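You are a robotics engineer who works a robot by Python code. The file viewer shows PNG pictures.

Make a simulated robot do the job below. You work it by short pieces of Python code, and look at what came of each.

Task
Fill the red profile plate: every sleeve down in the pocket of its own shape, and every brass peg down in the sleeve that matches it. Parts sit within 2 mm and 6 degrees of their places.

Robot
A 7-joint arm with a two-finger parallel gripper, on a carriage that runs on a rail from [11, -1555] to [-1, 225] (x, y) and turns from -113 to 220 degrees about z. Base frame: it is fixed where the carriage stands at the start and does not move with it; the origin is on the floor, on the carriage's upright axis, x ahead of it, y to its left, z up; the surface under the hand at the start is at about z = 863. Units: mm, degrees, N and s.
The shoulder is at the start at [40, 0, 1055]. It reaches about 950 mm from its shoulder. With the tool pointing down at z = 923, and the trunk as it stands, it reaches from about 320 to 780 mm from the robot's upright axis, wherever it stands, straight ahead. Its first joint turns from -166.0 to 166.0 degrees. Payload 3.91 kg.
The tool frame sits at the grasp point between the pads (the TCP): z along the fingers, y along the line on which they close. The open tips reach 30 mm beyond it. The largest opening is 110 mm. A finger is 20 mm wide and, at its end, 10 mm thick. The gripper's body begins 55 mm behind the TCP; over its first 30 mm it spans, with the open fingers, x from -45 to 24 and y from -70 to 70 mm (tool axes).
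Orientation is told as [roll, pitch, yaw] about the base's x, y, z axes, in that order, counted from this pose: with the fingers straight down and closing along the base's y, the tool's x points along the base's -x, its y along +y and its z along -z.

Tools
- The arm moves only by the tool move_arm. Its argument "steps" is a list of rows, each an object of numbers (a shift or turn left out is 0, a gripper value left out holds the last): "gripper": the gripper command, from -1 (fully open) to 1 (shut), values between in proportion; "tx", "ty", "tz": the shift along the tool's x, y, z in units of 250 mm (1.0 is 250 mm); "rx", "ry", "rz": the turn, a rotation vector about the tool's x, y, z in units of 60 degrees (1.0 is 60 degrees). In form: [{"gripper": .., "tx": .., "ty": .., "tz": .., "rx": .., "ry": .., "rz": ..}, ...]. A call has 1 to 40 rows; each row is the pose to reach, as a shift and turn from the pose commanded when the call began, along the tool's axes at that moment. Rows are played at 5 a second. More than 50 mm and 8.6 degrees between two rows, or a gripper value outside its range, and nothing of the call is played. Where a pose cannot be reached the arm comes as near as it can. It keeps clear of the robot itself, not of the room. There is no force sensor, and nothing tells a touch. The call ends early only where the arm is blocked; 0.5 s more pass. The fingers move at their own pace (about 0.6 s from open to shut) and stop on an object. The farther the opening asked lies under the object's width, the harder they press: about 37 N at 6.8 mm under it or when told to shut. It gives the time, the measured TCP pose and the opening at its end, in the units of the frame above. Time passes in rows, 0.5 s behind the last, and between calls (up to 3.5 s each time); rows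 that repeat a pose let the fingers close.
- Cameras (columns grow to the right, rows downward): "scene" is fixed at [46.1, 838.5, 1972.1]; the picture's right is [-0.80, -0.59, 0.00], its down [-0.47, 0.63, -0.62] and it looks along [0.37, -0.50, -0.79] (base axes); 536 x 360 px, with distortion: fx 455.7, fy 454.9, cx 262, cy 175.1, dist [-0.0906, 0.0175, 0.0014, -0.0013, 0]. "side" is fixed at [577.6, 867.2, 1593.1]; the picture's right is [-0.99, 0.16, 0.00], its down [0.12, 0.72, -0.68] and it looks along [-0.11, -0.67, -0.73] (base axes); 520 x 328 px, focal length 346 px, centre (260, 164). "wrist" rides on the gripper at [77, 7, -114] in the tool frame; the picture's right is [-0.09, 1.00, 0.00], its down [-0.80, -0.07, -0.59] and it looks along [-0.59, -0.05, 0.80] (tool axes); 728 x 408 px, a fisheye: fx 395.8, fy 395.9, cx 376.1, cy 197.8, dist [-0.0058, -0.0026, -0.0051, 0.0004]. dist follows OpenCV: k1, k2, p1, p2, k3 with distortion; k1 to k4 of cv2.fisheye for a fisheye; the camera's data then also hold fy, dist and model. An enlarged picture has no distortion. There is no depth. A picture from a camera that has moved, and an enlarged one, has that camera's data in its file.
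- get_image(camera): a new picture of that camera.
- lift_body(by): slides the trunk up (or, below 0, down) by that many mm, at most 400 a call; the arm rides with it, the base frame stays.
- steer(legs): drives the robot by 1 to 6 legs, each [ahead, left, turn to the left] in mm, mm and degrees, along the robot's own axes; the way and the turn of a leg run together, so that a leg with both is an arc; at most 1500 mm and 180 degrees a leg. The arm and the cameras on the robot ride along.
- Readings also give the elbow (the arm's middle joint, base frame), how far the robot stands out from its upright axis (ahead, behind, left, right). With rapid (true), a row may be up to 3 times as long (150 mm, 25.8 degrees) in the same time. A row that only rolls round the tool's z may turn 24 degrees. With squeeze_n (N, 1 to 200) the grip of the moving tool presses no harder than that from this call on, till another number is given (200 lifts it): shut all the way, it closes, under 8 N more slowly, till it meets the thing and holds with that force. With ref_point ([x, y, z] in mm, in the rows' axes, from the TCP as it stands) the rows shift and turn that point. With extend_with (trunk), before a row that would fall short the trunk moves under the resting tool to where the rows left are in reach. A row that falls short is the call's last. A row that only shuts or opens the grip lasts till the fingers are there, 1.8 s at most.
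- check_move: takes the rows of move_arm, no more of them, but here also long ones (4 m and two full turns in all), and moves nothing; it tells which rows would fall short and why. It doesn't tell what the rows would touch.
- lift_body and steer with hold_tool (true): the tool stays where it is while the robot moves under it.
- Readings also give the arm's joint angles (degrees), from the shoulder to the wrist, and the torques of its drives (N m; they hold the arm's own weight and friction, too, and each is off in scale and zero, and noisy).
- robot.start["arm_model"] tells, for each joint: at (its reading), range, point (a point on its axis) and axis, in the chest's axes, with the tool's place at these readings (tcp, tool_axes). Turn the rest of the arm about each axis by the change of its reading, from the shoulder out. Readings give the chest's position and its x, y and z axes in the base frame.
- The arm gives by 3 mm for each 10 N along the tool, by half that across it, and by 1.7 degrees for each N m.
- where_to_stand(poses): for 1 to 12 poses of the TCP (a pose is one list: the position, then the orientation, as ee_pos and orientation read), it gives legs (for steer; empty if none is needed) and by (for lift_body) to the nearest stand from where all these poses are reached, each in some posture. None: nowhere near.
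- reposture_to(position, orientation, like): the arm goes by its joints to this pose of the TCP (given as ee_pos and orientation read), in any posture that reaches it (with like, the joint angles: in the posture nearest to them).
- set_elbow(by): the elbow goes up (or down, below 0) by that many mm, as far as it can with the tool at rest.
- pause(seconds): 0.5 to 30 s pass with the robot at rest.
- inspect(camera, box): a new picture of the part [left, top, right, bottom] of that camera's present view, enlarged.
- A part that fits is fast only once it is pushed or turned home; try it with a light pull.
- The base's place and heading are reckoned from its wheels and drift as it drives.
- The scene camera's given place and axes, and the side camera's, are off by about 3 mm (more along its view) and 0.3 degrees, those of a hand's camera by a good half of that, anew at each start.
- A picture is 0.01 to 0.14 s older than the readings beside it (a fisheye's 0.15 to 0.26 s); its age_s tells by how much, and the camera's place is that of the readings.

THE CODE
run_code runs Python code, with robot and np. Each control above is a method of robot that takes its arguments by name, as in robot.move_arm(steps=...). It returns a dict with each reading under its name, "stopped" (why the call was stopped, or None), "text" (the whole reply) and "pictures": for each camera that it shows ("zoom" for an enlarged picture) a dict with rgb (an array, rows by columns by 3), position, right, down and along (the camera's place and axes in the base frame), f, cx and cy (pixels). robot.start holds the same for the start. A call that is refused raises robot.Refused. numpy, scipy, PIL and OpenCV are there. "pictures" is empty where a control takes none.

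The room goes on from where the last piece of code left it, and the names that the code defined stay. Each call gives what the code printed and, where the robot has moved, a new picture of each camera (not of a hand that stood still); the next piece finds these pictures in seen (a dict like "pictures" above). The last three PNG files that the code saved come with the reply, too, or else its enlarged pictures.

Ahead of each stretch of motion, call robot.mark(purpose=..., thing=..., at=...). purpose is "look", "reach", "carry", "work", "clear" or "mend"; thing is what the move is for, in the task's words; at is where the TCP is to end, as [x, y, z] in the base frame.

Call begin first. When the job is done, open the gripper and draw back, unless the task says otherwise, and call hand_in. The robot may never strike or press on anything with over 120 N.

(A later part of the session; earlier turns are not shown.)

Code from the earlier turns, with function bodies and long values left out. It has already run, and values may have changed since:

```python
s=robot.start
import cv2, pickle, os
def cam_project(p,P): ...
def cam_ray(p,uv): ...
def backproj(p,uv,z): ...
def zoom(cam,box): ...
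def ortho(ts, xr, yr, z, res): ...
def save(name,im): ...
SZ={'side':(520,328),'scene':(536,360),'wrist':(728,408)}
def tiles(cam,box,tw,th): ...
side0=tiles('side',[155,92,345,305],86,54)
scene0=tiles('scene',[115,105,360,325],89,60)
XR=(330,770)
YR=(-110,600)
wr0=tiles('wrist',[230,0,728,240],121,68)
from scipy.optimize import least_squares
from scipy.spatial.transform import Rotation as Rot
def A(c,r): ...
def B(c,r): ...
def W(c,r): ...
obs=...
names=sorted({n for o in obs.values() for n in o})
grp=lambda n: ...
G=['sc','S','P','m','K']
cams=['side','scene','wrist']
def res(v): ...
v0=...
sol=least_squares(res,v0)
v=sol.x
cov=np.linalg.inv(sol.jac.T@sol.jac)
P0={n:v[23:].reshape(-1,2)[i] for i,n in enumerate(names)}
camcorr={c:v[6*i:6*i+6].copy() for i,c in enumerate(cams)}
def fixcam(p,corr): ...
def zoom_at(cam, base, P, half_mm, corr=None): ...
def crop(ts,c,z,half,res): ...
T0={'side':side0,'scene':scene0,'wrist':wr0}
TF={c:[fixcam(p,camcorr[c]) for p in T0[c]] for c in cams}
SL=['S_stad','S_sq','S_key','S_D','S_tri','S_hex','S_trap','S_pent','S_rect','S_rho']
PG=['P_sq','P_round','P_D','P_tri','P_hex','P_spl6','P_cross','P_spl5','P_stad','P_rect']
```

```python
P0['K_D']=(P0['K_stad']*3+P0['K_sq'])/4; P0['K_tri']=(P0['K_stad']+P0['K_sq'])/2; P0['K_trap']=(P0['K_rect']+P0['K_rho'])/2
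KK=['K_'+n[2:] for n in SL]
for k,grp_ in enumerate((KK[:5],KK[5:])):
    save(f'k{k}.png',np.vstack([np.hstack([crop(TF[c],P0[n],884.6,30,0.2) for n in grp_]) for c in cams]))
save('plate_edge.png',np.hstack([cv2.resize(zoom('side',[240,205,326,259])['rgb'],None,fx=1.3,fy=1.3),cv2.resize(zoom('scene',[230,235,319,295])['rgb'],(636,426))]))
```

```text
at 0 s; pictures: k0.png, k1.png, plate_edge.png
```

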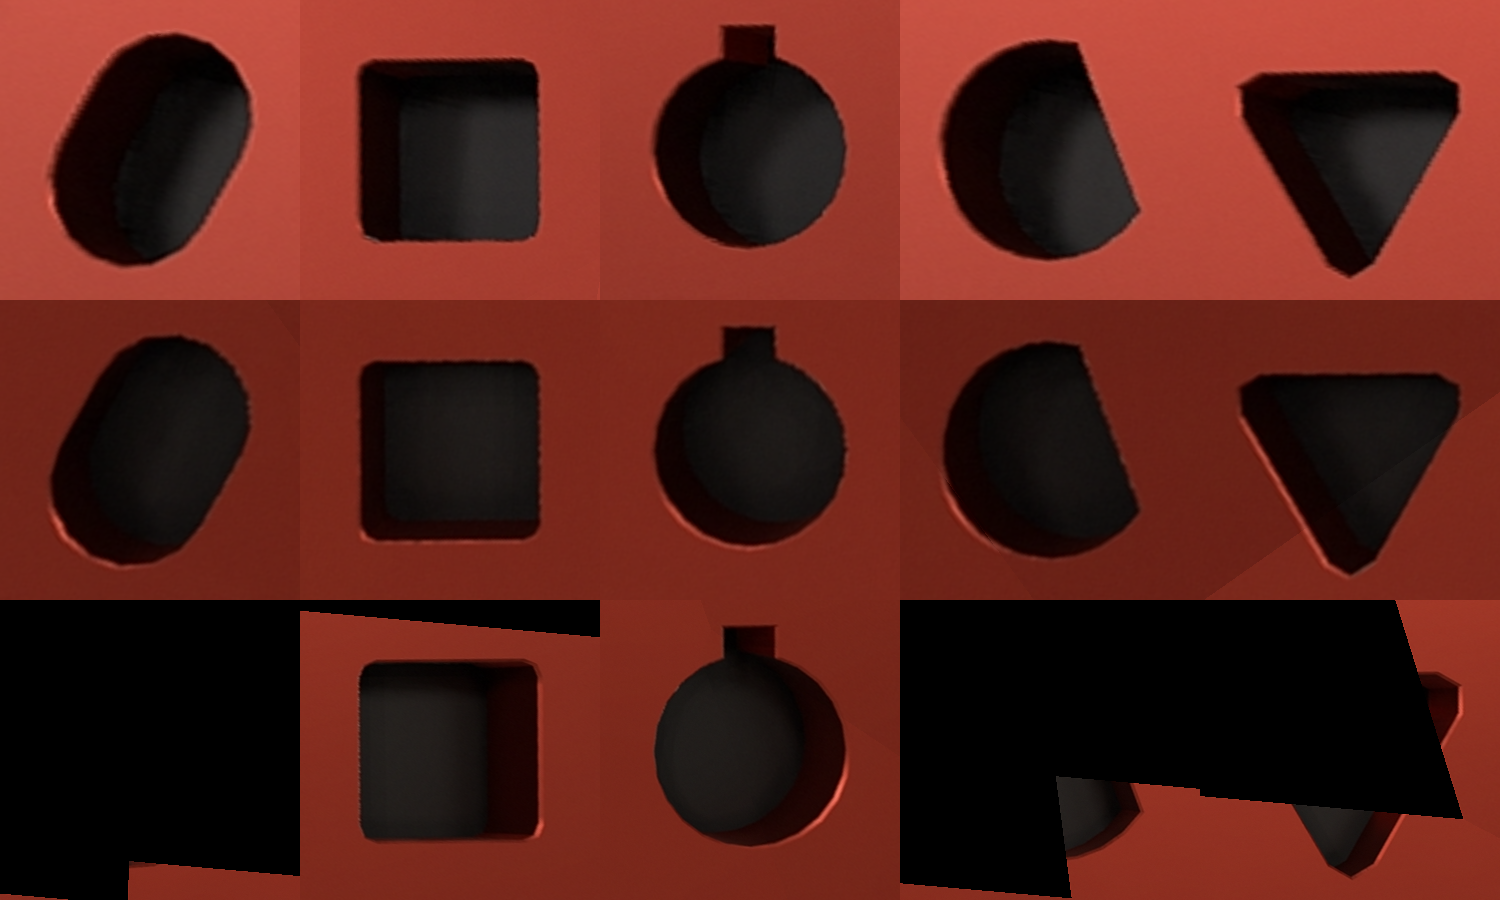

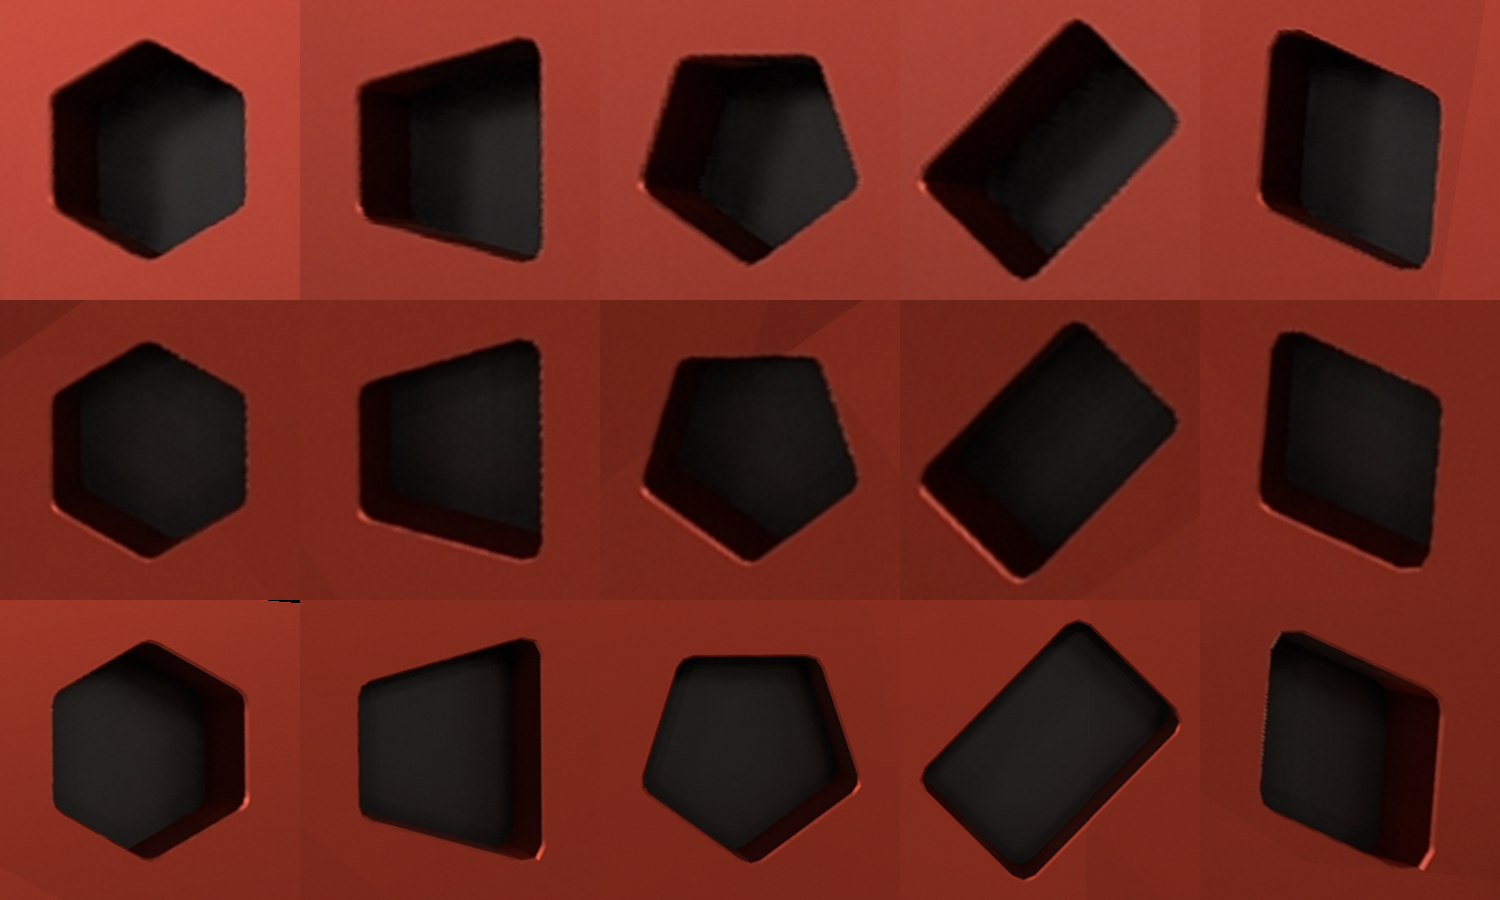

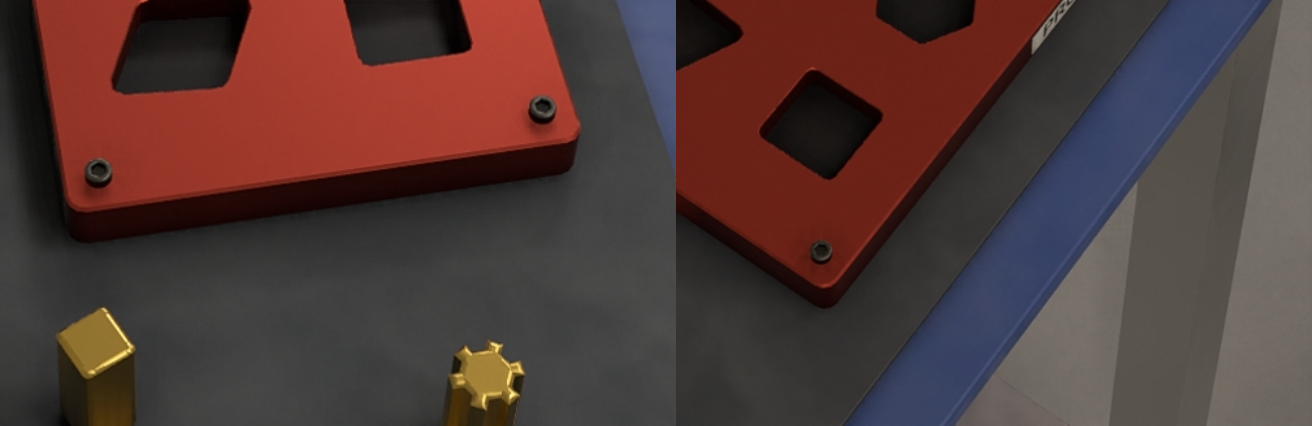

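```python
lib=r'''
import numpy as np, cv2
from scipy.ndimage import map_coordinates, gaussian_filter1d
def R2(t):
    t=np.radians(t); return np.array([[np.cos(t),-np.sin(t)],[np.sin(t),np.cos(t)]])
def seg(a,b,n,m0,m1):
    a=np.array(a,float);b=np.array(b,float);L=np.linalg.norm(b-a);d=(b-a)/L
    t=np.linspace(m0,L-m1,n); return a+t[:,None]*d, np.tile([d[1],-d[0]],(n,1))
def arc(c,R,a0,a1,n):
    a=np.radians(np.linspace(a0,a1,n)); N=np.stack([np.cos(a),np.sin(a)],1); return np.array(c)+R*N,N
def cat(L): return np.vstack([l[0] for l in L]),np.vstack([l[1] for l in L])
def poly(V,n,m): return cat([seg(V[i],V[(i+1)%len(V)],n,m,m) for i in range(len(V))])
def reg(k,r,n,m):
    R=r/np.cos(np.pi/k); return poly([R2(360*i/k)@[R,0] for i in range(k)],n,m)
def stad(R,a,n): return cat([seg((-a,-R),(a,-R),n,0.5,0.5),arc((a,0),R,-85,85,2*n),seg((a,R),(-a,R),n,.5,.5),arc((-a,0),R,95,265,2*n)])
def dsh(R,f,n,m):
    h=np.sqrt(R*R-f*f); a=np.degrees(np.arctan2(h,f)); return cat([seg((f,-h),(f,h),n,m,m),arc((0,0),R,a+7,353-a,3*n)])
def rect(a,b,n,m): return poly([(a,-b),(a,b),(-a,b),(-a,-b)],n,m)
def spl(k,Ro,Ri,w):
    L=[]; x0=np.sqrt(Ri*Ri-w*w); a=np.degrees(np.arcsin(w/Ri))
    for i in range(k):
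        P,N=cat([seg((x0,-w),(Ro,-w),4,.7,.7),seg((Ro,-w),(Ro,w),5,.7,.7),seg((Ro,w),(x0,w),4,.7,.7),arc((0,0),Ri,a+7,360/k-a-7,4)])
        R=R2(360*i/k); L.append((P@R.T,N@R.T))
    return cat(L)
def cross(l,w):
    L=[]
    for i in range(4):
        P,N=cat([seg((w,-w),(l,-w),8,1,1),seg((l,-w),(l,w),9,1,1),seg((l,w),(w,w),8,1,1)])
        R=R2(90*i); L.append((P@R.T,N@R.T))
    return cat(L)
def key(R,l,w):
    x0=np.sqrt(R*R-w*w); a=np.degrees(np.arcsin(w/R))
    return cat([seg((x0,-w),(l,-w),14,1,1),seg((l,-w),(l,w),10,1,1),seg((l,w),(x0,w),14,1,1),arc((0,0),R,a+5,355-a,100)])
OUT={'stad':lambda p:stad(p[0],p[1],22),'sq':lambda p:rect(p[0],p[0],32,3),'key':lambda p:key(*p),'D':lambda p:dsh(p[0],p[1],34,2),
 'tri':lambda p:reg(3,p[0],44,8),'hex':lambda p:reg(6,p[0],22,2.5),'trap':lambda p:poly([(p[0],-p[1]),(p[0],p[1]),(-p[0],p[2]),(-p[0],-p[2])],32,4),
 'pent':lambda p:reg(5,p[0],26,2.5),'rect':lambda p:rect(p[0],p[1],32,3),'rho':lambda p:poly([(p[0],0),(0,p[1]),(-p[0],0),(0,-p[1])],32,5)}
INN={'sq':lambda p:rect(p[0],p[0],24,2),'round':lambda p:arc((0,0),p[0],0,356,90),'D':lambda p:dsh(p[0],p[1],24,1.2),'tri':lambda p:reg(3,p[0],32,3),
 'hex':lambda p:reg(6,p[0],16,1.2),'spl6':lambda p:spl(6,*p),'cross':lambda p:cross(*p),'spl5':lambda p:spl(5,*p),'stad':lambda p:stad(p[0],p[1],16),'rect':lambda p:rect(p[0],p[1],24,2)}
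'''
open('shapes.py','w').write(lib); exec(lib)
OP={'stad':[16.2,7],'sq':[17],'key':[18.3,24,4.5],'D':[21.2,12.2],'tri':[14.3],'hex':[18.6],'trap':[17.5,22,12.3],'pent':[17.8],'rect':[22,15],'rho':[28,20]}
IP={'sq':[8.5],'round':[9.8],'D':[10.4,5.8],'tri':[6],'hex':[8.8],'spl6':[10.2,7.3,2],'cross':[10.5,3.7],'spl5':[10.3,7,2.4],'stad':[7,4.4],'rect':[10.7,5.8]}
SYM_O={'stad':2,'sq':4,'key':1,'D':1,'tri':3,'hex':6,'trap':1,'pent':5,'rect':2,'rho':2}
SYM_I={'sq':4,'round':0,'D':1,'tri':3,'hex':6,'spl6':6,'cross':4,'spl5':5,'stad':2,'rect':2}
MATE={a[2:]:b[2:] for a,b in zip(SL,PG)}
th0=dict(S_stad=6,S_sq=13,S_key=35,S_D=-92,S_tri=97,S_hex=16,S_trap=159,S_pent=180,S_rect=-39,S_rho=-18,
 K_stad=-29,K_sq=0,K_key=180,K_D=110,K_tri=0,K_hex=0,K_trap=90,K_pent=0,K_rect=-45,K_rho=31,
 P_sq=24.5,P_round=0,P_D=41,P_tri=183,P_hex=13,P_spl6=3,P_cross=30,P_spl5=6,P_stad=93,P_rect=100)
POSE={n:np.r_[P0[n],th0[n]] for n in th0}
GL=dict(zK=884.1,zS=889.7,zH=890.2,zP=907.,dK=0.6,dH=0.5)
def outline(n,OP_=None,IP_=None,GL_=None):
    # returns local points and material-outward normals; n like K_x, S_x, H_x (hole of sleeve x), P_x
    OP_=OP_ or OP; IP_=IP_ or IP; GL_=GL_ or GL
    k,nm=n[0],n[2:]
    if k=='S': return OUT[nm](OP_[nm])
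    if k=='P': return INN[nm](IP_[nm])
    if k=='K': P,N=OUT[nm](OP_[nm]); return P+GL_['dK']*N,-N
    if k=='H': m=MATE[nm]; P,N=INN[m](IP_[m]); return P+GL_['dH']*N,-N
CH={'K':0.5,'S':0.9,'H':0.4,'P':0.8}
def sample(ts,P):
    out=np.full(P.shape[:-1]+(3,),np.nan,np.float32); best=np.zeros(P.shape[0]); which=np.full(P.shape[0],-1)
    for i,p in enumerate(ts):
        uv=cam_project(p,P); h,w=p['rgb'].shape[:2]
        m=np.minimum(np.minimum(uv[...,0],w-1-uv[...,0]),np.minimum(uv[...,1],h-1-uv[...,1])).min(1)
        k=m>best
        if k.any():
            u=uv[k].astype(np.float32)
            out[k]=cv2.remap(p['rgb'].astype(np.float32),u[...,0],u[...,1],cv2.INTER_LINEAR); best[k]=m[k]; which[k]=i
    return out,which
def find_edges(ts,kind,Pw,Nw,rng):
    # Pw (n,3) world points, Nw (n,3) normals (material -> void). Returns offsets along the normal and validity
    C=ts[0]['position']
    st=0.05; t=np.arange(-rng-1.0,rng+1.0+1e-6,st)
    S,which=sample(ts,Pw[:,None,:]+t[None,:,None]*Nw[:,None,:])
    ok=which>=0
    S=np.nan_to_num(S)
    dist=np.linalg.norm(Pw-C,axis=1).mean(); px=dist/ts[0]['f']
    I=S[...,0] if kind in 'KP' else S.mean(-1)
    face=S[:,:8].mean(1)
    if kind=='K': good=(face[:,0]>1.8*face[:,1])&(face[:,0]>50)
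    elif kind=='P': good=(face[:,0]>1.7*face[:,2])&(face[:,0]>80)&(face[:,0]<1.6*face[:,1])
    else: good=(face.mean(1)>105)&(face[:,0]<1.45*face[:,2])
    ok&=good
    if ok.sum()<3: return np.zeros(len(Pw)),ok&False
    lev=np.median(I[ok,:8])
    Ic=np.minimum(I,lev)
    g=-gaussian_filter1d(Ic,max(0.6*px,0.08)/st,axis=1,order=1)
    g[:,np.abs(t)>rng]=0
    j=g.argmax(1); idx=np.arange(len(j)); w=int(max(1.2*px,0.2)/st)
    jj=np.clip(j[:,None]+np.arange(-w,w+1),0,len(t)-1); gw=np.maximum(g[idx[:,None],jj]-0.3*g[idx,j][:,None],0)+1e-9
    d=(gw*t[jj]).sum(1)/gw.sum(1)
    w2=int(max(1.8*px,0.35)/st)
    con=Ic[idx,np.clip(j-w2,0,len(t)-1)]-Ic[idx,np.clip(j+w2,0,len(t)-1)]
    ok&=(con>0.16*lev)&(np.abs(d)<rng-0.1)
    return d,ok
def world_outline(n,pose,z,**kw):
    P,N=outline(n,**kw); R=R2(pose[2])
    return np.c_[P@R.T+pose[:2],np.full(len(P),z)],np.c_[N@R.T,np.zeros(len(P))]
def far_corr(kind,Pw,Nw,C):
    t=((C-Pw)*Nw).sum(1)/(C[2]-Pw[:,2]); return CH[kind]*np.maximum(-1-t,0)
def measure(ts,n,pose,z,rng):
    Pw,Nw=world_outline(n,pose,z); C=ts[0]['position']
    fc=far_corr(n[0],Pw,Nw,C)
    d,ok=find_edges(ts,n[0],Pw+Nw*fc[:,None],Nw,rng)
    return np.where(ok)[0],(Pw+Nw*d[:,None])[ok]
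def draw(ts,items,c,z,half,res):
    im=crop(ts,c,z,half,res).copy()
    for Pts,col in items:
        C=ts[0]['position']; Q=C+(Pts-C)*((z-C[2])/(Pts[:,2]-C[2]))[:,None]
        for q in Q: cv2.circle(im,(int(round((q[1]-c[1]+half)/res)),int(round((q[0]-c[0]+half)/res))),1,col,-1)
    return im
ALL=list(POSE)+['H_'+n[2:] for n in SL]
pk=lambda n:'S_'+n[2:] if n[0]=='H' else n
def ba_static(rng):
    global camcorr,POSE,OP,IP,GL,TF
    M=[]
    for c in cams:
        Rc=Rot.from_rotvec(np.radians(camcorr[c][3:])); C=TF[c][0]['position']
        for n in ALL:
            i,Q=measure(TF[c],n,POSE[pk(n)],GL['z'+n[0]],rng)
            if len(i)>10: M.append((c,n,i,Rc.inv().apply(Q-C)))
    def unpack(v):
        k=0;o=[]
        for D in (camcorr,POSE,OP,IP,GL):
            E={}
            for a,b in D.items():
                m=np.size(b); E[a]=v[k:k+m] if np.ndim(b) else v[k]; k+=m
            o.append(E)
        return o
    v0=np.concatenate([np.atleast_1d(np.array(b,float)) for D in (camcorr,POSE,OP,IP,GL) for b in D.values()])
    def f(v,split=False):
        cc,po,op,ip,gl=unpack(v); out=[]
        Rs={c:Rot.from_rotvec(np.radians(cc[c][3:])).as_matrix() for c in cams}
        OL={n:world_outline(n,po[pk(n)],gl['z'+n[0]],OP_=op,IP_=ip,GL_=gl) for n in ALL}
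        for c,n,i,d in M:
            C=s['pictures'][c]['position']+cc[c][:3]; d=d@Rs[c].T; Pw,Nw=OL[n]
            Q=C+d*((gl['z'+n[0]]-C[2])/d[:,2])[:,None]
            r=((Q-Pw[i])*Nw[i]).sum(1)
            out.append(r)
        if split: return out
        r=np.concatenate(out)/0.15; r=np.sign(r)*np.sqrt(np.log1p(r*r))*0.4
        pr=[cc[c]/(np.r_[3,3,3,.3,.3,.3]*(0.55 if c=='wrist' else 1)) for c in cams]
        return np.concatenate([r]+pr+[(v-v0)*0.02])
    sol=least_squares(f,v0,method='lm',max_nfev=len(v0)*14)
    rs=f(sol.x,True)
    camcorr,POSE,OP,IP,GL=unpack(sol.x)
    TF={c:[fixcam(p,camcorr[c]) for p in T0[c]] for c in cams}
    print(rng,len(M),sum(len(r) for r in rs),'mad',{c+k:round(float(np.median(np.abs(np.concatenate([r for r,m in zip(rs,M) if m[0]==c and m[1][0]==k])))),3) for c in cams for k in 'KSHP'})
import time
t_=time.time(); ba_static(1.8); print(time.time()-t_)
```

```text
1.8 114 12501 mad {'sideK': 0.117, 'sideS': 0.111, 'sideH': 0.12, 'sideP': 0.091, 'sceneK': 0.093, 'sceneS': 0.084, 'sceneH': 0.107, 'sceneP': 0.086, 'wristK': 0.065, 'wristS': 0.091, 'wristH': 0.104, 'wristP': 0.067}
121.11370348930359
at 0 s; pictures: none, as the robot has not moved
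```

```python
def report():
    print({c:np.round(v,2) for c,v in camcorr.items()}); print({k:round(float(v),2) for k,v in GL.items()})
    print({k:np.round(v,2) for k,v in OP.items()}); print({k:np.round(v,2) for k,v in IP.items()})
    for n in POSE: print(n,POSE[n])
t_=time.time(); ba_static(0.9); print(time.time()-t_)
report()
def ov(c,n,half,res):
    ns=[n]+(['H_'+n[2:]] if n[0]=='S' else [])
    it=[(world_outline(m,POSE[n],GL['z'+m[0]])[0],(0,255,0)) for m in ns]
    return draw(TF[c],it,POSE[n][:2],GL['z'+n[0]],half,res)
save('a.png',np.vstack([np.hstack([ov('scene',n,30,0.2) for n in g]) for g in (SL[:5],SL[5:],KK[:5],KK[5:])]))
save('b.png',np.vstack([np.hstack([ov('scene',n,15,0.1) for n in g]) for g in (PG[:5],PG[5:])]))
```

```text
0.9 114 12335 mad {'sideK': 0.123, 'sideS': 0.114, 'sideH': 0.116, 'sideP': 0.082, 'sceneK': 0.096, 'sceneS': 0.092, 'sceneH': 0.098, 'sceneP': 0.087, 'wristK': 0.059, 'wristS': 0.094, 'wristH': 0.098, 'wristP': 0.052}
508.0910744667053
{'side': array([-2.75, -1.09, -4.05,  0.29, -0.19,  0.08]), 'scene': array([ 0.89, -2.55, -1.62,  0.01, -0.1 , -0.24]), 'wrist': array([ 0.66,  1.14,  1.84, -0.16,  0.19, -0.07])}
{'zK': 887.22, 'zS': 892.68, 'zH': 893.41, 'zP': 910.56, 'dK': 0.29, 'dH': 0.23}
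{'stad': array([15.89,  7.65]), 'sq': array([17.56]), 'key': array([18.73, 24.41,  4.93]), 'D': array([21.28, 12.12]), 'tri': array([14.86]), 'hex': array([18.92]), 'trap': array([17.84, 22.82, 12.97]), 'pent': array([18.5]), 'rect': array([22.76, 14.93]), 'rho': array([29.59, 20.86])}
{'sq': array([8.44]), 'round': array([9.91]), 'D': array([10.41,  6.12]), 'tri': array([5.23]), 'hex': array([8.97]), 'spl6': array([10.31,  7.34,  2.18]), 'cross': array([10.46,  4.01]), 'spl5': array([10.53,  7.  ,  2.65]), 'stad': array([6.71, 4.81]), 'rect': array([10.91,  6.19])}
S_stad [613.16  11.11   8.4 ]
S_sq [680.21   3.35  13.69]
S_key [641.69 136.16  33.84]
S_D [718.8  170.04 -93.74]
S_tri [570.52 210.7   97.48]
S_hex [679.19 256.17  15.8 ]
S_trap [589.34 324.73 158.52]
S_pent [689.98 349.64 178.43]
S_rect [605.53 413.53 -39.05]
S_rho [575.1  552.76 -18.94]
K_stad [423.4  104.87 -28.97]
K_sq [421.33 382.6    0.41]
K_key [493.24 313.58 180.48]
K_D [422.85 174.32 110.62]
K_tri [422.24 243.73   0.35]
K_hex [421.86 313.08   0.39]
K_trap [493.74 244.2   90.41]
K_pent [494.25 174.72   0.4 ]
K_rect [494.78 105.4  -44.48]
K_rho [492.79 383.08  30.39]
P_sq [535.29 493.88  24.27]
P_round [626.65 206.22  -0.98]
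P_D [543.52 -39.54  40.78]
P_tri [649.99 538.49 182.53]
P_hex [486.62 -34.31  12.07]
P_spl6 [430.52 520.48   3.33]
P_cross [626.94  61.17  30.05]
P_spl5 [398.3  -10.19   5.56]
P_stad [655.22 471.04  93.59]
P_rect [585.28 494.72 100.35]
at 0 s; pictures: a.png, b.png
```

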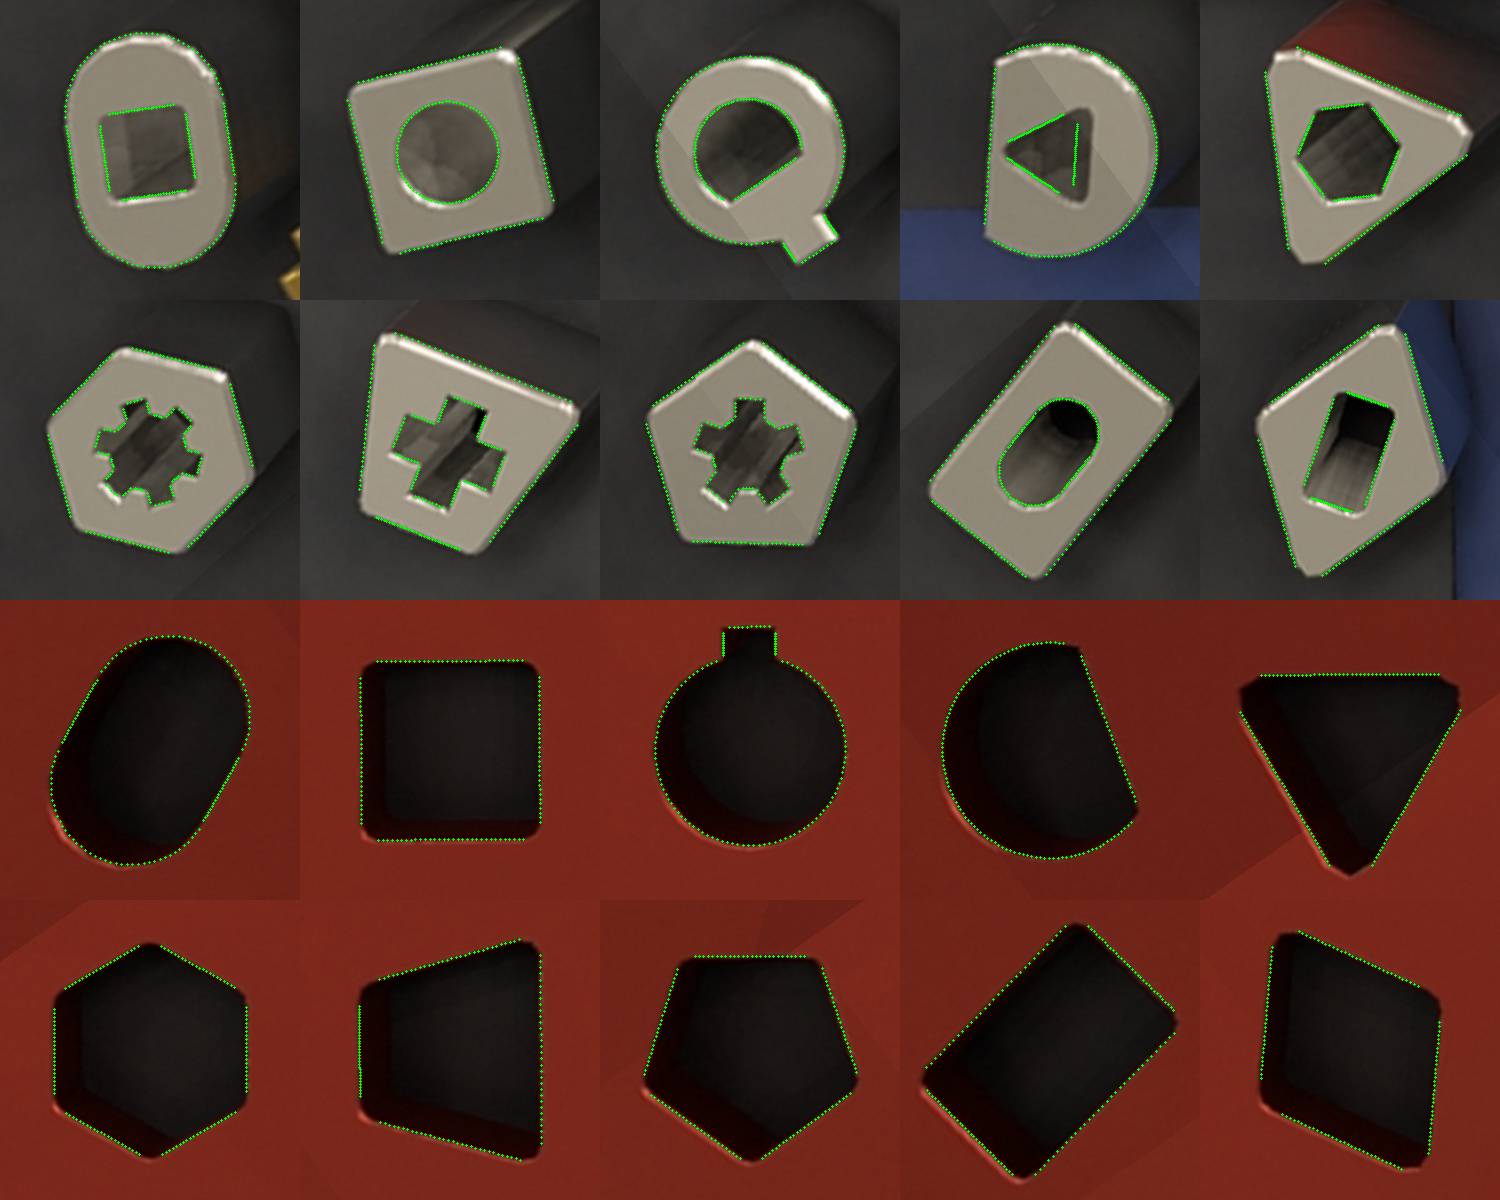

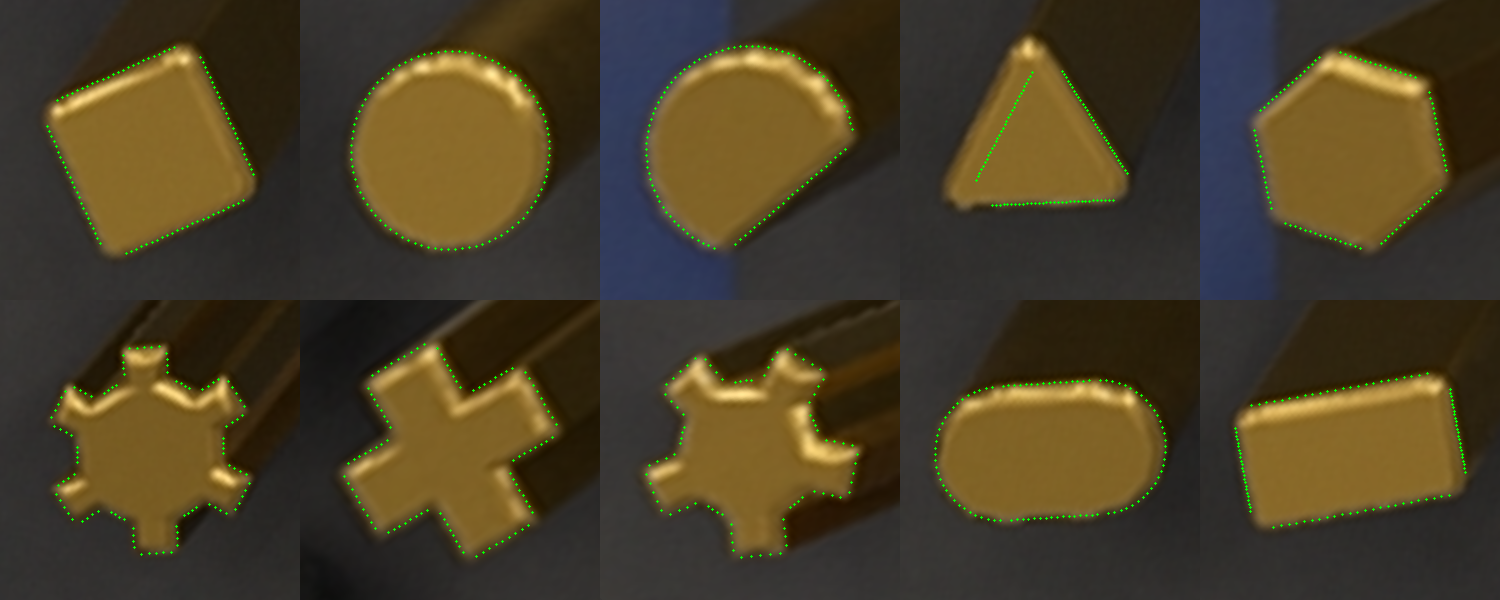

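```python
GRID={'stad':(-1,-2),'D':(-1,-1),'tri':(-1,0),'hex':(-1,1),'sq':(-1,2),'rect':(1,-2),'pent':(1,-1),'trap':(1,0),'key':(1,1),'rho':(1,2)}
for n in GRID:
    d=R2(-0.41)@(POSE['K_'+n][:2]-(POSE['K_tri'][:2]+POSE['K_trap'][:2])/2); print(n,d/0.9923,POSE['K_'+n][2]-0.41)
# parameter store
X={}
for n in POSE: X[n]=np.array(POSE[n],float)
for n in OP: X['o_'+n]=np.array(OP[n],float)*1.007
for n in IP: X['i_'+n]=np.array(IP[n],float)*1.007
X['i_tri']=np.array([6.2]); X['P_tri']=np.array([649.3,537.4,182.5])
for k in ('zK','zS','zH','zP','dK','dH'): X[k]=np.array([GL[k]])
for n in GRID: X['h_'+n]=np.zeros(1)   # hole offset along the sleeve's own u axis
X['h_D'][0]=-1.5
for c in cams: X['c_'+c]=np.array(camcorr[c])
def shape_keys(n):
    k,nm=n[0],n[2:]
    return {'S':['o_'+nm],'P':['i_'+nm],'K':['o_'+nm,'dK'],'H':['i_'+MATE.get(nm,''),'dH','h_'+nm]}[k]
_oc={}
def outline(n,XX=None):
    XX=XX or X
    key_=(n,)+tuple(np.concatenate([XX[k] for k in shape_keys(n)]))
    if key_ in _oc: return _oc[key_]
    k,nm=n[0],n[2:]
    if k=='S': o=OUT[nm](XX['o_'+nm])
    elif k=='P': o=INN[nm](XX['i_'+nm])
    elif k=='K': P,N=OUT[nm](XX['o_'+nm]); o=P+XX['dK'][0]*N,-N
    else: m=MATE[nm]; P,N=INN[m](XX['i_'+m]); o=P+XX['dH'][0]*N+[XX['h_'+nm][0],0],-N
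    if len(_oc)>5000: _oc.clear()
    _oc[key_]=o; return o
def shape_jac(n):
    P,N=outline(n); J={}
    for k in shape_keys(n):
        cols=[]
        for j in range(len(X[k])):
            XX=dict(X); XX[k]=X[k].copy(); XX[k][j]+=0.01
            cols.append(-((outline(n,XX)[0]-P)*N).sum(1)/0.01)
        J[k]=np.stack(cols,1)
    return J
def camM(p):
    M=np.stack([p['right'],p['down'],p['along']],1); u,_,vt=np.linalg.svd(M); return u@vt
# a view: dict(cam, tiles (raw), base (raw picture), key (own correction or None), Rt (tool rotation))
RT0=np.diag([-1.,1,-1])
def toolR(rpy): return Rot.from_euler('xyz',rpy,degrees=True).as_matrix()@RT0
def view_pose(V):
    p=V['base']; C=p['position'].copy(); M=camM(p)
    if V['cam']=='wrist':
        m=X['mount']; Rt=V['Rt']; C=C+Rt@m[:3]; M=Rot.from_rotvec(np.radians(Rt@m[3:])).as_matrix()@M
        e=X[V['key']]; Re=Rot.from_rotvec(np.radians(e[3:])).as_matrix()
        C=V['tcp']+Re@(C-V['tcp'])+e[:3]; M=Re@M
    else:
        e=X['c_'+V['cam']]; C=C+e[:3]; M=Rot.from_rotvec(np.radians(e[3:])).as_matrix()@M
    return C,M
def view_tiles(V,which='tiles'):
    C,M=view_pose(V); out=[]
    for p in (V['tiles'] if which=='tiles' else [V['base']]):
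        q=dict(p); q['position']=C; q['right'],q['down'],q['along']=M.T; out.append(q)
    return out
def obs_view(V,items,rng,minpts=12):
    # items: (outline name, pose key, z key)
    ts=view_tiles(V); C,M=view_pose(V); out=[]
    for n,pk_,zk in items:
        i,Q=measure(ts,n,X[pk_],X[zk][0],rng)
        if len(i)>=minpts: out.append(dict(V=V,n=n,pk=pk_,zk=zk,i=i,d=(Q-C)@M))
    return out
def block(o,SJ=None):
    V=o['V']; C,M=view_pose(V); d=o['d']@M.T; z=X[o['zk']][0]; pose=X[o['pk']]
    Pw,Nw=world_outline(o['n'],pose,z); Pw=Pw[o['i']];Nw=Nw[o['i']]
    sc=(z-C[2])/d[:,2]; D=d*sc[:,None]; Q=C+D
    r=((Q-Pw)*Nw).sum(1); nd=(Nw*d).sum(1)/d[:,2]; m=Nw.copy(); m[:,2]=-nd
    k=np.pi/180; Jr=np.cross(D,m)*k
    rel=Pw[:,:2]-pose[:2]
    J={o['pk']:np.c_[-Nw[:,:2],-(Nw[:,1]*rel[:,0]-Nw[:,0]*rel[:,1])*k],o['zk']:nd[:,None]}
    if V['cam']=='wrist':
        J['mount']=np.c_[m@V['Rt'],Jr@V['Rt']]; J[V['key']]=np.c_[m,np.cross(Q-V['tcp'],m)*k]
    else: J['c_'+V['cam']]=np.c_[m,Jr]
    if SJ is not None:
        if o['n'] not in SJ: SJ[o['n']]=shape_jac(o['n'])
        for kk,v in SJ[o['n']].items(): J[kk]=v[o['i']]
    dist=np.linalg.norm(D,axis=1)
    sig=np.hypot(0.06,0.25*dist/V['tiles'][0]['f']*np.linalg.norm(m,axis=1))*(1.6 if o['n'][0]=='H' else 1)
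    return r,J,sig
def solve(O,free,priors,it=6,extra=None,shapes=False):
    idx={};k=0
    for f in free: idx[f]=np.arange(k,k+len(X[f])); k+=len(X[f])
    for _ in range(it):
        H=np.eye(k)*1e-4; g=np.zeros(k); SJ={} if shapes else None
        for o in O:
            r,J,sig=block(o,SJ); ks=[f for f in J if f in idx]
            if not ks: continue
            w=1/(1+(r/(2*sig))**2)/sig**2*0.1
            Jm=np.hstack([J[f] for f in ks]); ii=np.concatenate([idx[f] for f in ks])
            H[np.ix_(ii,ii)]+=Jm.T@(Jm*w[:,None]); g[ii]+=Jm.T@(w*r)
        for f,(mu,sg) in priors.items():
            if f in idx: w=np.ones(len(X[f]))/np.square(sg); H[idx[f],idx[f]]+=w; g[idx[f]]+=w*(X[f]-mu)
        for r,J in (extra() if extra else []):
            ks=[f for f in J if f in idx]
            if not ks: continue
            Jm=np.hstack([J[f] for f in ks]); ii=np.concatenate([idx[f] for f in ks])
            H[np.ix_(ii,ii)]+=Jm.T@Jm; g[ii]+=Jm.T@r
        dx=-np.linalg.solve(H,g)
        for f in free: X[f]=X[f]+dx[idx[f]]
    Cv=np.sqrt(np.diag(np.linalg.inv(H)))
    return {f:Cv[idx[f]] for f in free}
X['plate']=np.r_[(POSE['K_tri'][:2]+POSE['K_trap'][:2])/2,0.41]
def grid_extra():
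    out=[]
    for n,(a,b) in GRID.items():
        R=R2(X['plate'][2]); q=R@[36.*a,70.*b]; sg=0.03
        r=(X['K_'+n][:2]-X['plate'][:2]-q)/sg
        out.append((r,{'K_'+n:np.eye(3)[:2]/sg,'plate':-np.c_[np.eye(2),np.array([-q[1],q[0]])*np.pi/180]/sg}))
    return out
X['mount']=np.zeros(6); X['v0']=np.zeros(6)
Vside=dict(cam='side',tiles=side0,base=s['pictures']['side']); Vscene=dict(cam='scene',tiles=scene0,base=s['pictures']['scene'])
V0=dict(cam='wrist',tiles=wr0,base=s['pictures']['wrist'],key='v0',Rt=toolR(s['orientation']),tcp=np.array(s['ee_pos']))
X['mount']=np.r_[V0['Rt'].T@camcorr['wrist'][:3],V0['Rt'].T@camcorr['wrist'][3:]]
ITEMS0=[(n,pk(n),'z'+n[0]) for n in ALL]
PRI={'c_side':(0,np.r_[3,3,3,.3,.3,.3]),'c_scene':(0,np.r_[3,3,3,.3,.3,.3]),'mount':(0,np.r_[1.7,1.7,1.7,.17,.17,.17]),'v0':(0,np.r_[.5,.5,.5,.1,.1,.1])}
for n in GRID: PRI['h_'+n]=(0,3 if n in('D','trap','key') else 0.001)
t_=time.time()
for rng in (2.0,1.0,0.8):
    O0=sum([obs_view(V,ITEMS0,rng) for V in (Vside,Vscene,V0)],[])
    sd=solve(O0,list(X),PRI,extra=grid_extra,shapes=True)
print(time.time()-t_)
for k in X: print(k,X[k],'+-',sd[k]) if not k.startswith('h_') or abs(X[k][0])>0.01 else None
```

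```text
stad [ -35.85 -139.92] -29.381749698376225
D [-35.92 -69.93] 110.20748757079076
tri [-36.03   0.02] -0.05784744038138995
hex [-35.91  69.91] -0.023690411966293956
sq [-35.94 139.97] 0.004696547607169976
rect [  36.07 -139.9 ] -44.88815016778003
pent [ 36.04 -70.04] -0.006989263322406569
trap [36.03 -0.02] 90.00223799331526
key [36.03 69.89] 180.07052377356996
rho [ 36.08 139.94] 29.983943629554034
5.71549129486084
S_stad [615.11   8.08   8.49] +- [1.56 1.44 0.27]
S_sq [682.66   0.26  13.72] +- [1.57 1.48 0.19]
S_key [643.82 134.15  33.97] +- [1.46 1.45 0.21]
S_D [721.61 168.33 -93.62] +- [1.44 1.51 0.25]
S_tri [572.09 209.29  97.51] +- [1.41 1.41 0.16]
S_hex [681.65 255.17  15.8 ] +- [1.39 1.48 0.32]
S_trap [591.1  324.31 158.55] +- [1.37 1.42 0.17]
S_pent [692.54 349.39 178.42] +- [1.37 1.49 0.21]
S_rect [607.4  413.81 -39.03] +- [1.37 1.43 0.17]
S_rho [576.71 554.2  -18.99] +- [1.4  1.41 0.18]
K_stad [423.71 102.58 -28.98] +- [1.48 1.36 0.42]
K_sq [421.69 382.59   0.41] +- [1.37 1.36 0.18]
K_key [494.19 313.06 180.43] +- [1.37 1.38 0.18]
K_D [423.2  172.58 110.66] +- [1.43 1.36 0.34]
K_tri [422.67 242.57   0.35] +- [1.4  1.36 0.18]
K_hex [422.21 312.55   0.38] +- [1.37 1.36 0.25]
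K_trap [494.69 243.08  90.37] +- [1.4  1.38 0.17]
K_pent [495.18 173.07   0.33] +- [1.43 1.38 0.2 ]
K_rect [495.69 103.11 -44.53] +- [1.48 1.38 0.16]
K_rho [493.71 383.09  30.31] +- [1.37 1.38 0.17]
P_sq [536.57 494.82  24.23] +- [1.38 1.39 0.37]
P_round [628.68 204.77  -0.98] +- [  1.42   1.44 100.  ]
P_D [544.9  -43.02  40.86] +- [1.61 1.4  0.56]
P_tri [651.29 537.99 182.59] +- [1.4  1.46 0.34]
P_hex [487.51 -37.79  12.12] +- [1.61 1.38 0.54]
P_spl6 [430.95 521.62   3.34] +- [1.39 1.37 0.33]
P_cross [628.97  58.53  29.97] +- [1.52 1.44 0.25]
P_spl5 [398.45 -13.45   5.46] +- [1.58 1.37 0.47]
P_stad [657.5  471.78  93.67] +- [1.38 1.46 0.48]
P_rect [586.99 495.66 100.33] +- [1.38 1.42 0.34]
o_stad [15.97  7.75] +- [0.03 0.05]
o_sq [17.68] +- [0.02]
o_key [18.84 24.62  4.87] +- [0.02 0.05 0.04]
o_D [21.45 12.26] +- [0.02 0.05]
o_tri [14.97] +- [0.02]
o_hex [19.05] +- [0.02]
o_trap [17.98 22.99 13.05] +- [0.02 0.05 0.05]
o_pent [18.63] +- [0.02]
o_rect [22.95 15.06] +- [0.02 0.02]
o_rho [29.76 21.02] +- [0.07 0.05]
i_sq [8.5] +- [0.02]
i_round [9.98] +- [0.03]
i_D [10.5   6.13] +- [0.04 0.06]
i_tri [6.29] +- [0.02]
i_hex [9.04] +- [0.02]
i_spl6 [10.37  7.39  2.14] +- [0.05 0.05 0.04]
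i_cross [10.51  4.02] +- [0.03 0.03]
i_spl5 [10.61  7.03  2.64] +- [0.06 0.07 0.05]
i_stad [6.77 4.86] +- [0.03 0.06]
i_rect [11.01  6.21] +- [0.03 0.03]
zK [882.57] +- [1.37]
zS [888.04] +- [1.37]
zH [888.8] +- [1.37]
zP [906.05] +- [1.37]
dK [0.32] +- [0.01]
dH [0.25] +- [0.02]
h_D [-2.08] +- [0.07]
h_trap [0.08] +- [0.06]
h_key [0.02] +- [0.08]
c_side [-1.03  2.89 -2.97  0.29 -0.18  0.08] +- [1.66 1.41 1.37 0.01 0.02 0.11]
c_scene [-1.66  1.29  2.6   0.   -0.1  -0.25] +- [1.64 1.53 1.39 0.01 0.02 0.11]
c_wrist [ 0.66  1.14  1.84 -0.16  0.19 -0.07] +- [100. 100. 100. 100. 100. 100.]
plate [458.7  242.83   0.41] +- [1.4  1.37 0.11]
mount [-0.87 -1.34 -0.12  0.13  0.14  0.06] +- [1.46 1.34 1.34 0.09 0.09 0.12]
v0 [ 0.07 -0.12  0.01 -0.04  0.06 -0.02] +- [0.49 0.49 0.49 0.09 0.09 0.09]
at 0 s; pictures: none, as the robot has not moved
```

```python
def scan_depth(V,n,zs,feat):
    ts=view_tiles(V); C=ts[0]['position']; out=[]
    for z in zs:
        Pw,Nw=world_outline(n,X[pk(n)],z); t=((C-Pw)*Nw).sum(1)/(C[2]-z)
        k=t>0.7*t.max()
        S,w=sample(ts,Pw[k][:,None,:]+np.array([-.3,.3])[None,:,None]*Nw[k][:,None,:])
        F=feat(S); out.append(np.nanmean(F[:,0]-F[:,1]))
    return np.array(out)
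zs=np.arange(855,880,0.25)
for V in (Vside,Vscene,V0):
    print(V['cam'],'pocket floor',[float(zs[np.nanargmax(scan_depth(V,n,zs,lambda S:S[...,0]-S[...,1]))]) for n in ('K_sq','K_hex','K_trap','K_rho','K_pent')])
    print(V['cam'],'peg foot',[float(zs[np.nanargmax(scan_depth(V,n,zs,lambda S:S[...,0]-S[...,2]))]) for n in ('P_sq','P_rect','P_hex','P_stad','P_tri')])
poses=[[X[n][0],X[n][1],z,0,0,0] for n in ('S_rho','P_tri','S_D','P_spl5','S_sq','K_sq') for z in (905,985)]
print(robot.where_to_stand(poses=[[float(a) for a in p] for p in poses])['text'])
w=zoom('wrist',[160,110,281,231]); w2=zoom('wrist',[480,95,601,216])
save('f.png',np.hstack([w['rgb'][:700,:700],w2['rgb'][:700,:700]]))
g=zoom('side',[205,0,291,90]); save('g.png',g['rgb'])
g=zoom('scene',[265,40,354,135]); save('g2.png',g['rgb'])
```

```text
side pocket floor [871.0, 871.0, 871.25, 871.25, 871.25]
side peg foot [865.0, 864.75, 864.25, 864.75, 864.75]
scene pocket floor [879.75, 871.5, 871.25, 879.75, 871.25]
scene peg foot [865.0, 864.5, 864.5, 864.75, 864.75]
wrist pocket floor [871.25, 871.25, 871.25, 871.25, 871.5]
wrist peg foot [864.0, 864.0, 864.25, 864.25, 864.0]
legs: [[-1.5, 229.8, 0.0]]
by: 0.0
at 0 s; pictures: scene, wrist, side, f.png, g.png, g2.png
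```

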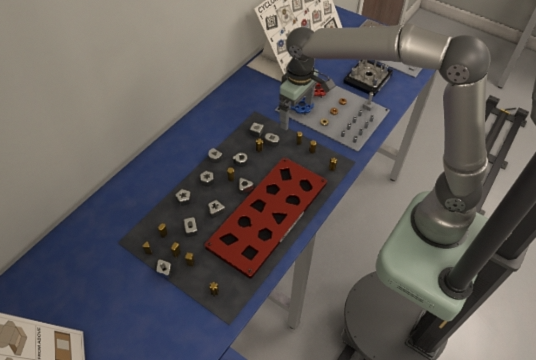

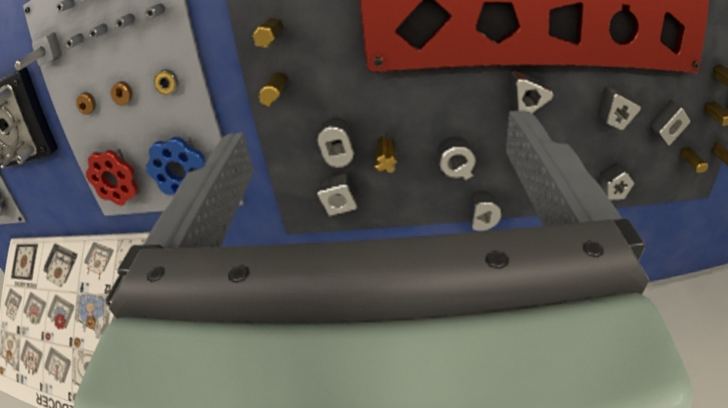

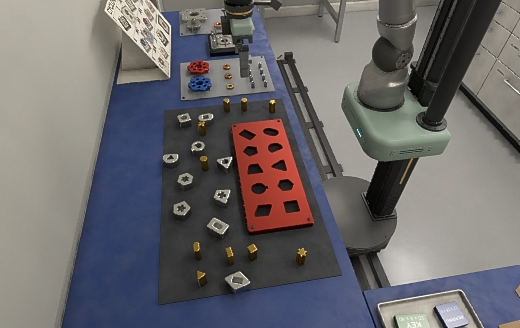

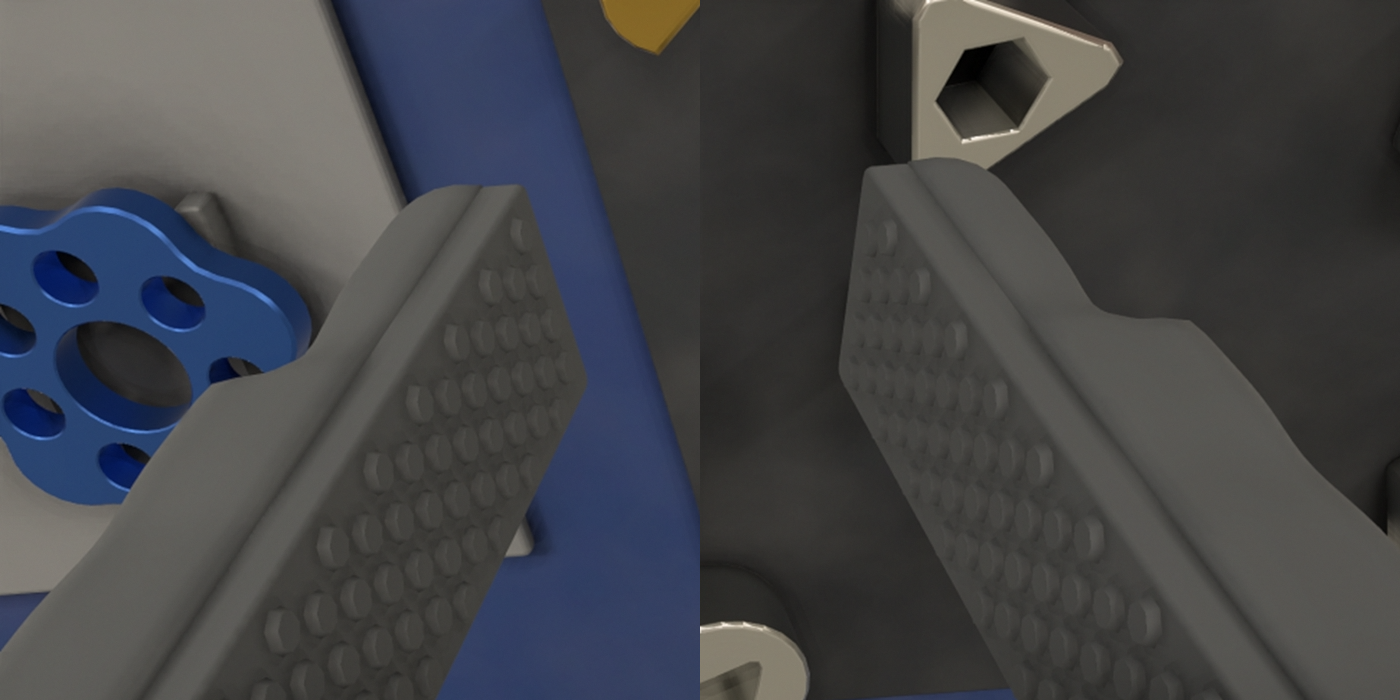

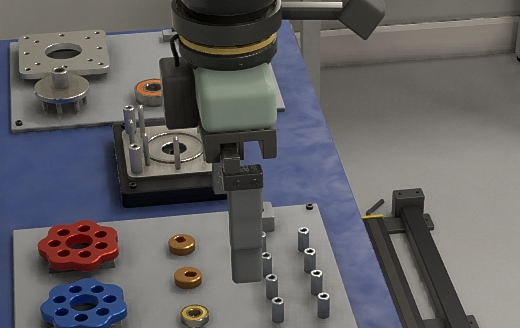

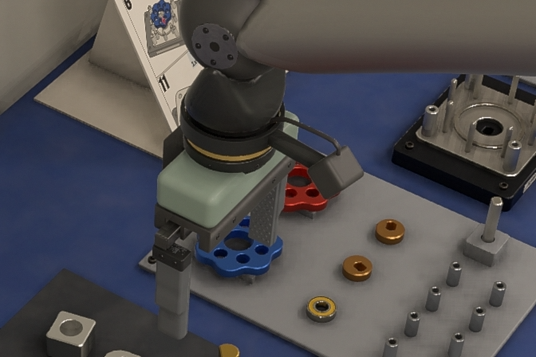

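```python
MOUNT_R=V0['Rt'].T@camM(V0['base']); MOUNT_T=V0['Rt'].T@(V0['base']['position']-V0['tcp']); print(MOUNT_R.T.round(4),MOUNT_T)
for p,uvs in ((w,[(524,186),(587,380)]),(w2,[(165,168),(139,372)])):
    for uv in uvs:
        d=V0['Rt'].T@cam_ray(p,np.array(uv,float)); C=np.array([77,7,-114.])
        print(C+d*(30-C[2])/d[2], MOUNT_T+d*(30-MOUNT_T[2])/d[2])
# closing directions (deg, in the part's own frame, modulo 180) that give a firm centred grip, and the grip's centre offset
GR={'S_stad':[90],'S_sq':[0,90],'S_key':[90],'S_D':[0,90],'S_tri':[0,120,240],'S_hex':[30,90,150],'S_trap':[0],'S_pent':[0,72,144,216,288],'S_rect':[90,0],
    'S_rho':[np.degrees(np.arctan2(29.76,21.02)),-np.degrees(np.arctan2(29.76,21.02))],
    'P_sq':[0,90],'P_round':list(range(0,180,15)),'P_D':[0,90],'P_tri':[0,120,240],'P_hex':[30,90,150],'P_spl6':[30,90,150],'P_cross':[0,90],'P_spl5':[0,72,144,216,288],'P_stad':[90],'P_rect':[90,0]}
wrap=lambda a,m=360:(a+m/2)%m-m/2
for n in SL:
    nm=n[2:]; k=SYM_O[nm]; dth=wrap(X['K_'+nm][2]-X[n][2],360/k)
    print(n,X[n],'turn',round(dth,1),'yaws',[(round(g),round(wrap(X[n][2]+g-90,180))) for g in GR[n]])
```

```text
[[-0.09  1.    0.  ]
 [-0.8  -0.07 -0.6 ]
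 [-0.59 -0.05  0.8 ]] [  77.51    6.76 -115.  ]
[  9.2  -54.85  30.  ] [  9.24 -55.52  30.  ]
[ -9.73 -54.86  30.  ] [ -9.82 -55.52  30.  ]
[ 9.58 56.09 30.  ] [ 9.62 56.2  30.  ]
[-9.61 56.23 30.  ] [-9.7  56.34 30.  ]
S_stad [615.11   8.08   8.49] turn -37.5 yaws [(90, 8)]
S_sq [682.66   0.26  13.72] turn -13.3 yaws [(0, -76), (90, 14)]
S_key [643.82 134.15  33.97] turn 146.5 yaws [(90, 34)]
S_D [721.61 168.33 -93.62] turn -155.7 yaws [(0, -4), (90, 86)]
S_tri [572.09 209.29  97.51] turn 22.8 yaws [(0, 8), (120, -52), (240, 68)]
S_hex [681.65 255.17  15.8 ] turn -15.4 yaws [(30, -44), (90, 16), (150, 76)]
S_trap [591.1  324.31 158.55] turn -68.2 yaws [(0, 69)]
S_pent [692.54 349.39 178.42] turn -34.1 yaws [(0, 88), (72, -20), (144, 52), (216, -56), (288, 16)]
S_rect [607.4  413.81 -39.03] turn -5.5 yaws [(90, -39), (0, 51)]
S_rho [576.71 554.2  -18.99] turn 49.3 yaws [(55, -54), (-55, 16)]
at 0 s; pictures: none, as the robot has not moved
```

```python
robot.mark(purpose='reach',thing='hexagon sleeve',at=[498,277,1127])
r=robot.steer(legs=[[-1.4,215,0]])
print(r['text'])
LOG=[r]
g=robot.get_image(camera='wrist'); print(g.keys()); print(g['text']); print({k:v for k,v in g['pictures']['wrist'].items() if k!='rgb'})
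```

```text
time: 1.9
ee_pos: [497.0, 274.3, 1127.1]
orientation: [0.0, 0.0, 0.0]
gripper_width: 110.1
joint angles: [-11.8, 11.3, -4.9, 98.8, 1.0, 69.9, 6.7]
joint torques: [-0.2, -15.76, 0.36, -12.28, 0.07, 0.06, -0.07]
elbow: [146.8, 232.9, 1421.3]
trunk travel left (down, up): [-500.0, 90.0]
robot x, y, heading: [-0.2, 213.9, 0.1]
stands out: [544.0, 209.0, 252.0, 1978.0]
chest position: [-0.9, 213.1, 1055.4]
chest axes: [[1.0, 0.0017, 0.0], [-0.0017, 1.0, -0.0001], [0.0, 0.0001, 1.0]]
dict_keys(['stopped', 'text', 'taken', 'pictures'])
taken
{'position': array([ 420.6,  283.1, 1242.5]), 'right': array([0.09, 1.  , 0.  ]), 'down': array([ 0.8 , -0.07,  0.59]), 'along': array([ 0.59, -0.05, -0.8 ]), 'f': 395.8, 'cx': 376.1, 'cy': 197.8, 'fy': 395.9, 'dist': array([-0.01, -0.  , -0.01,  0.  ]), 'model': 'fisheye', 'age_s': 0.158}
at 2 s; pictures: scene, wrist, side
```

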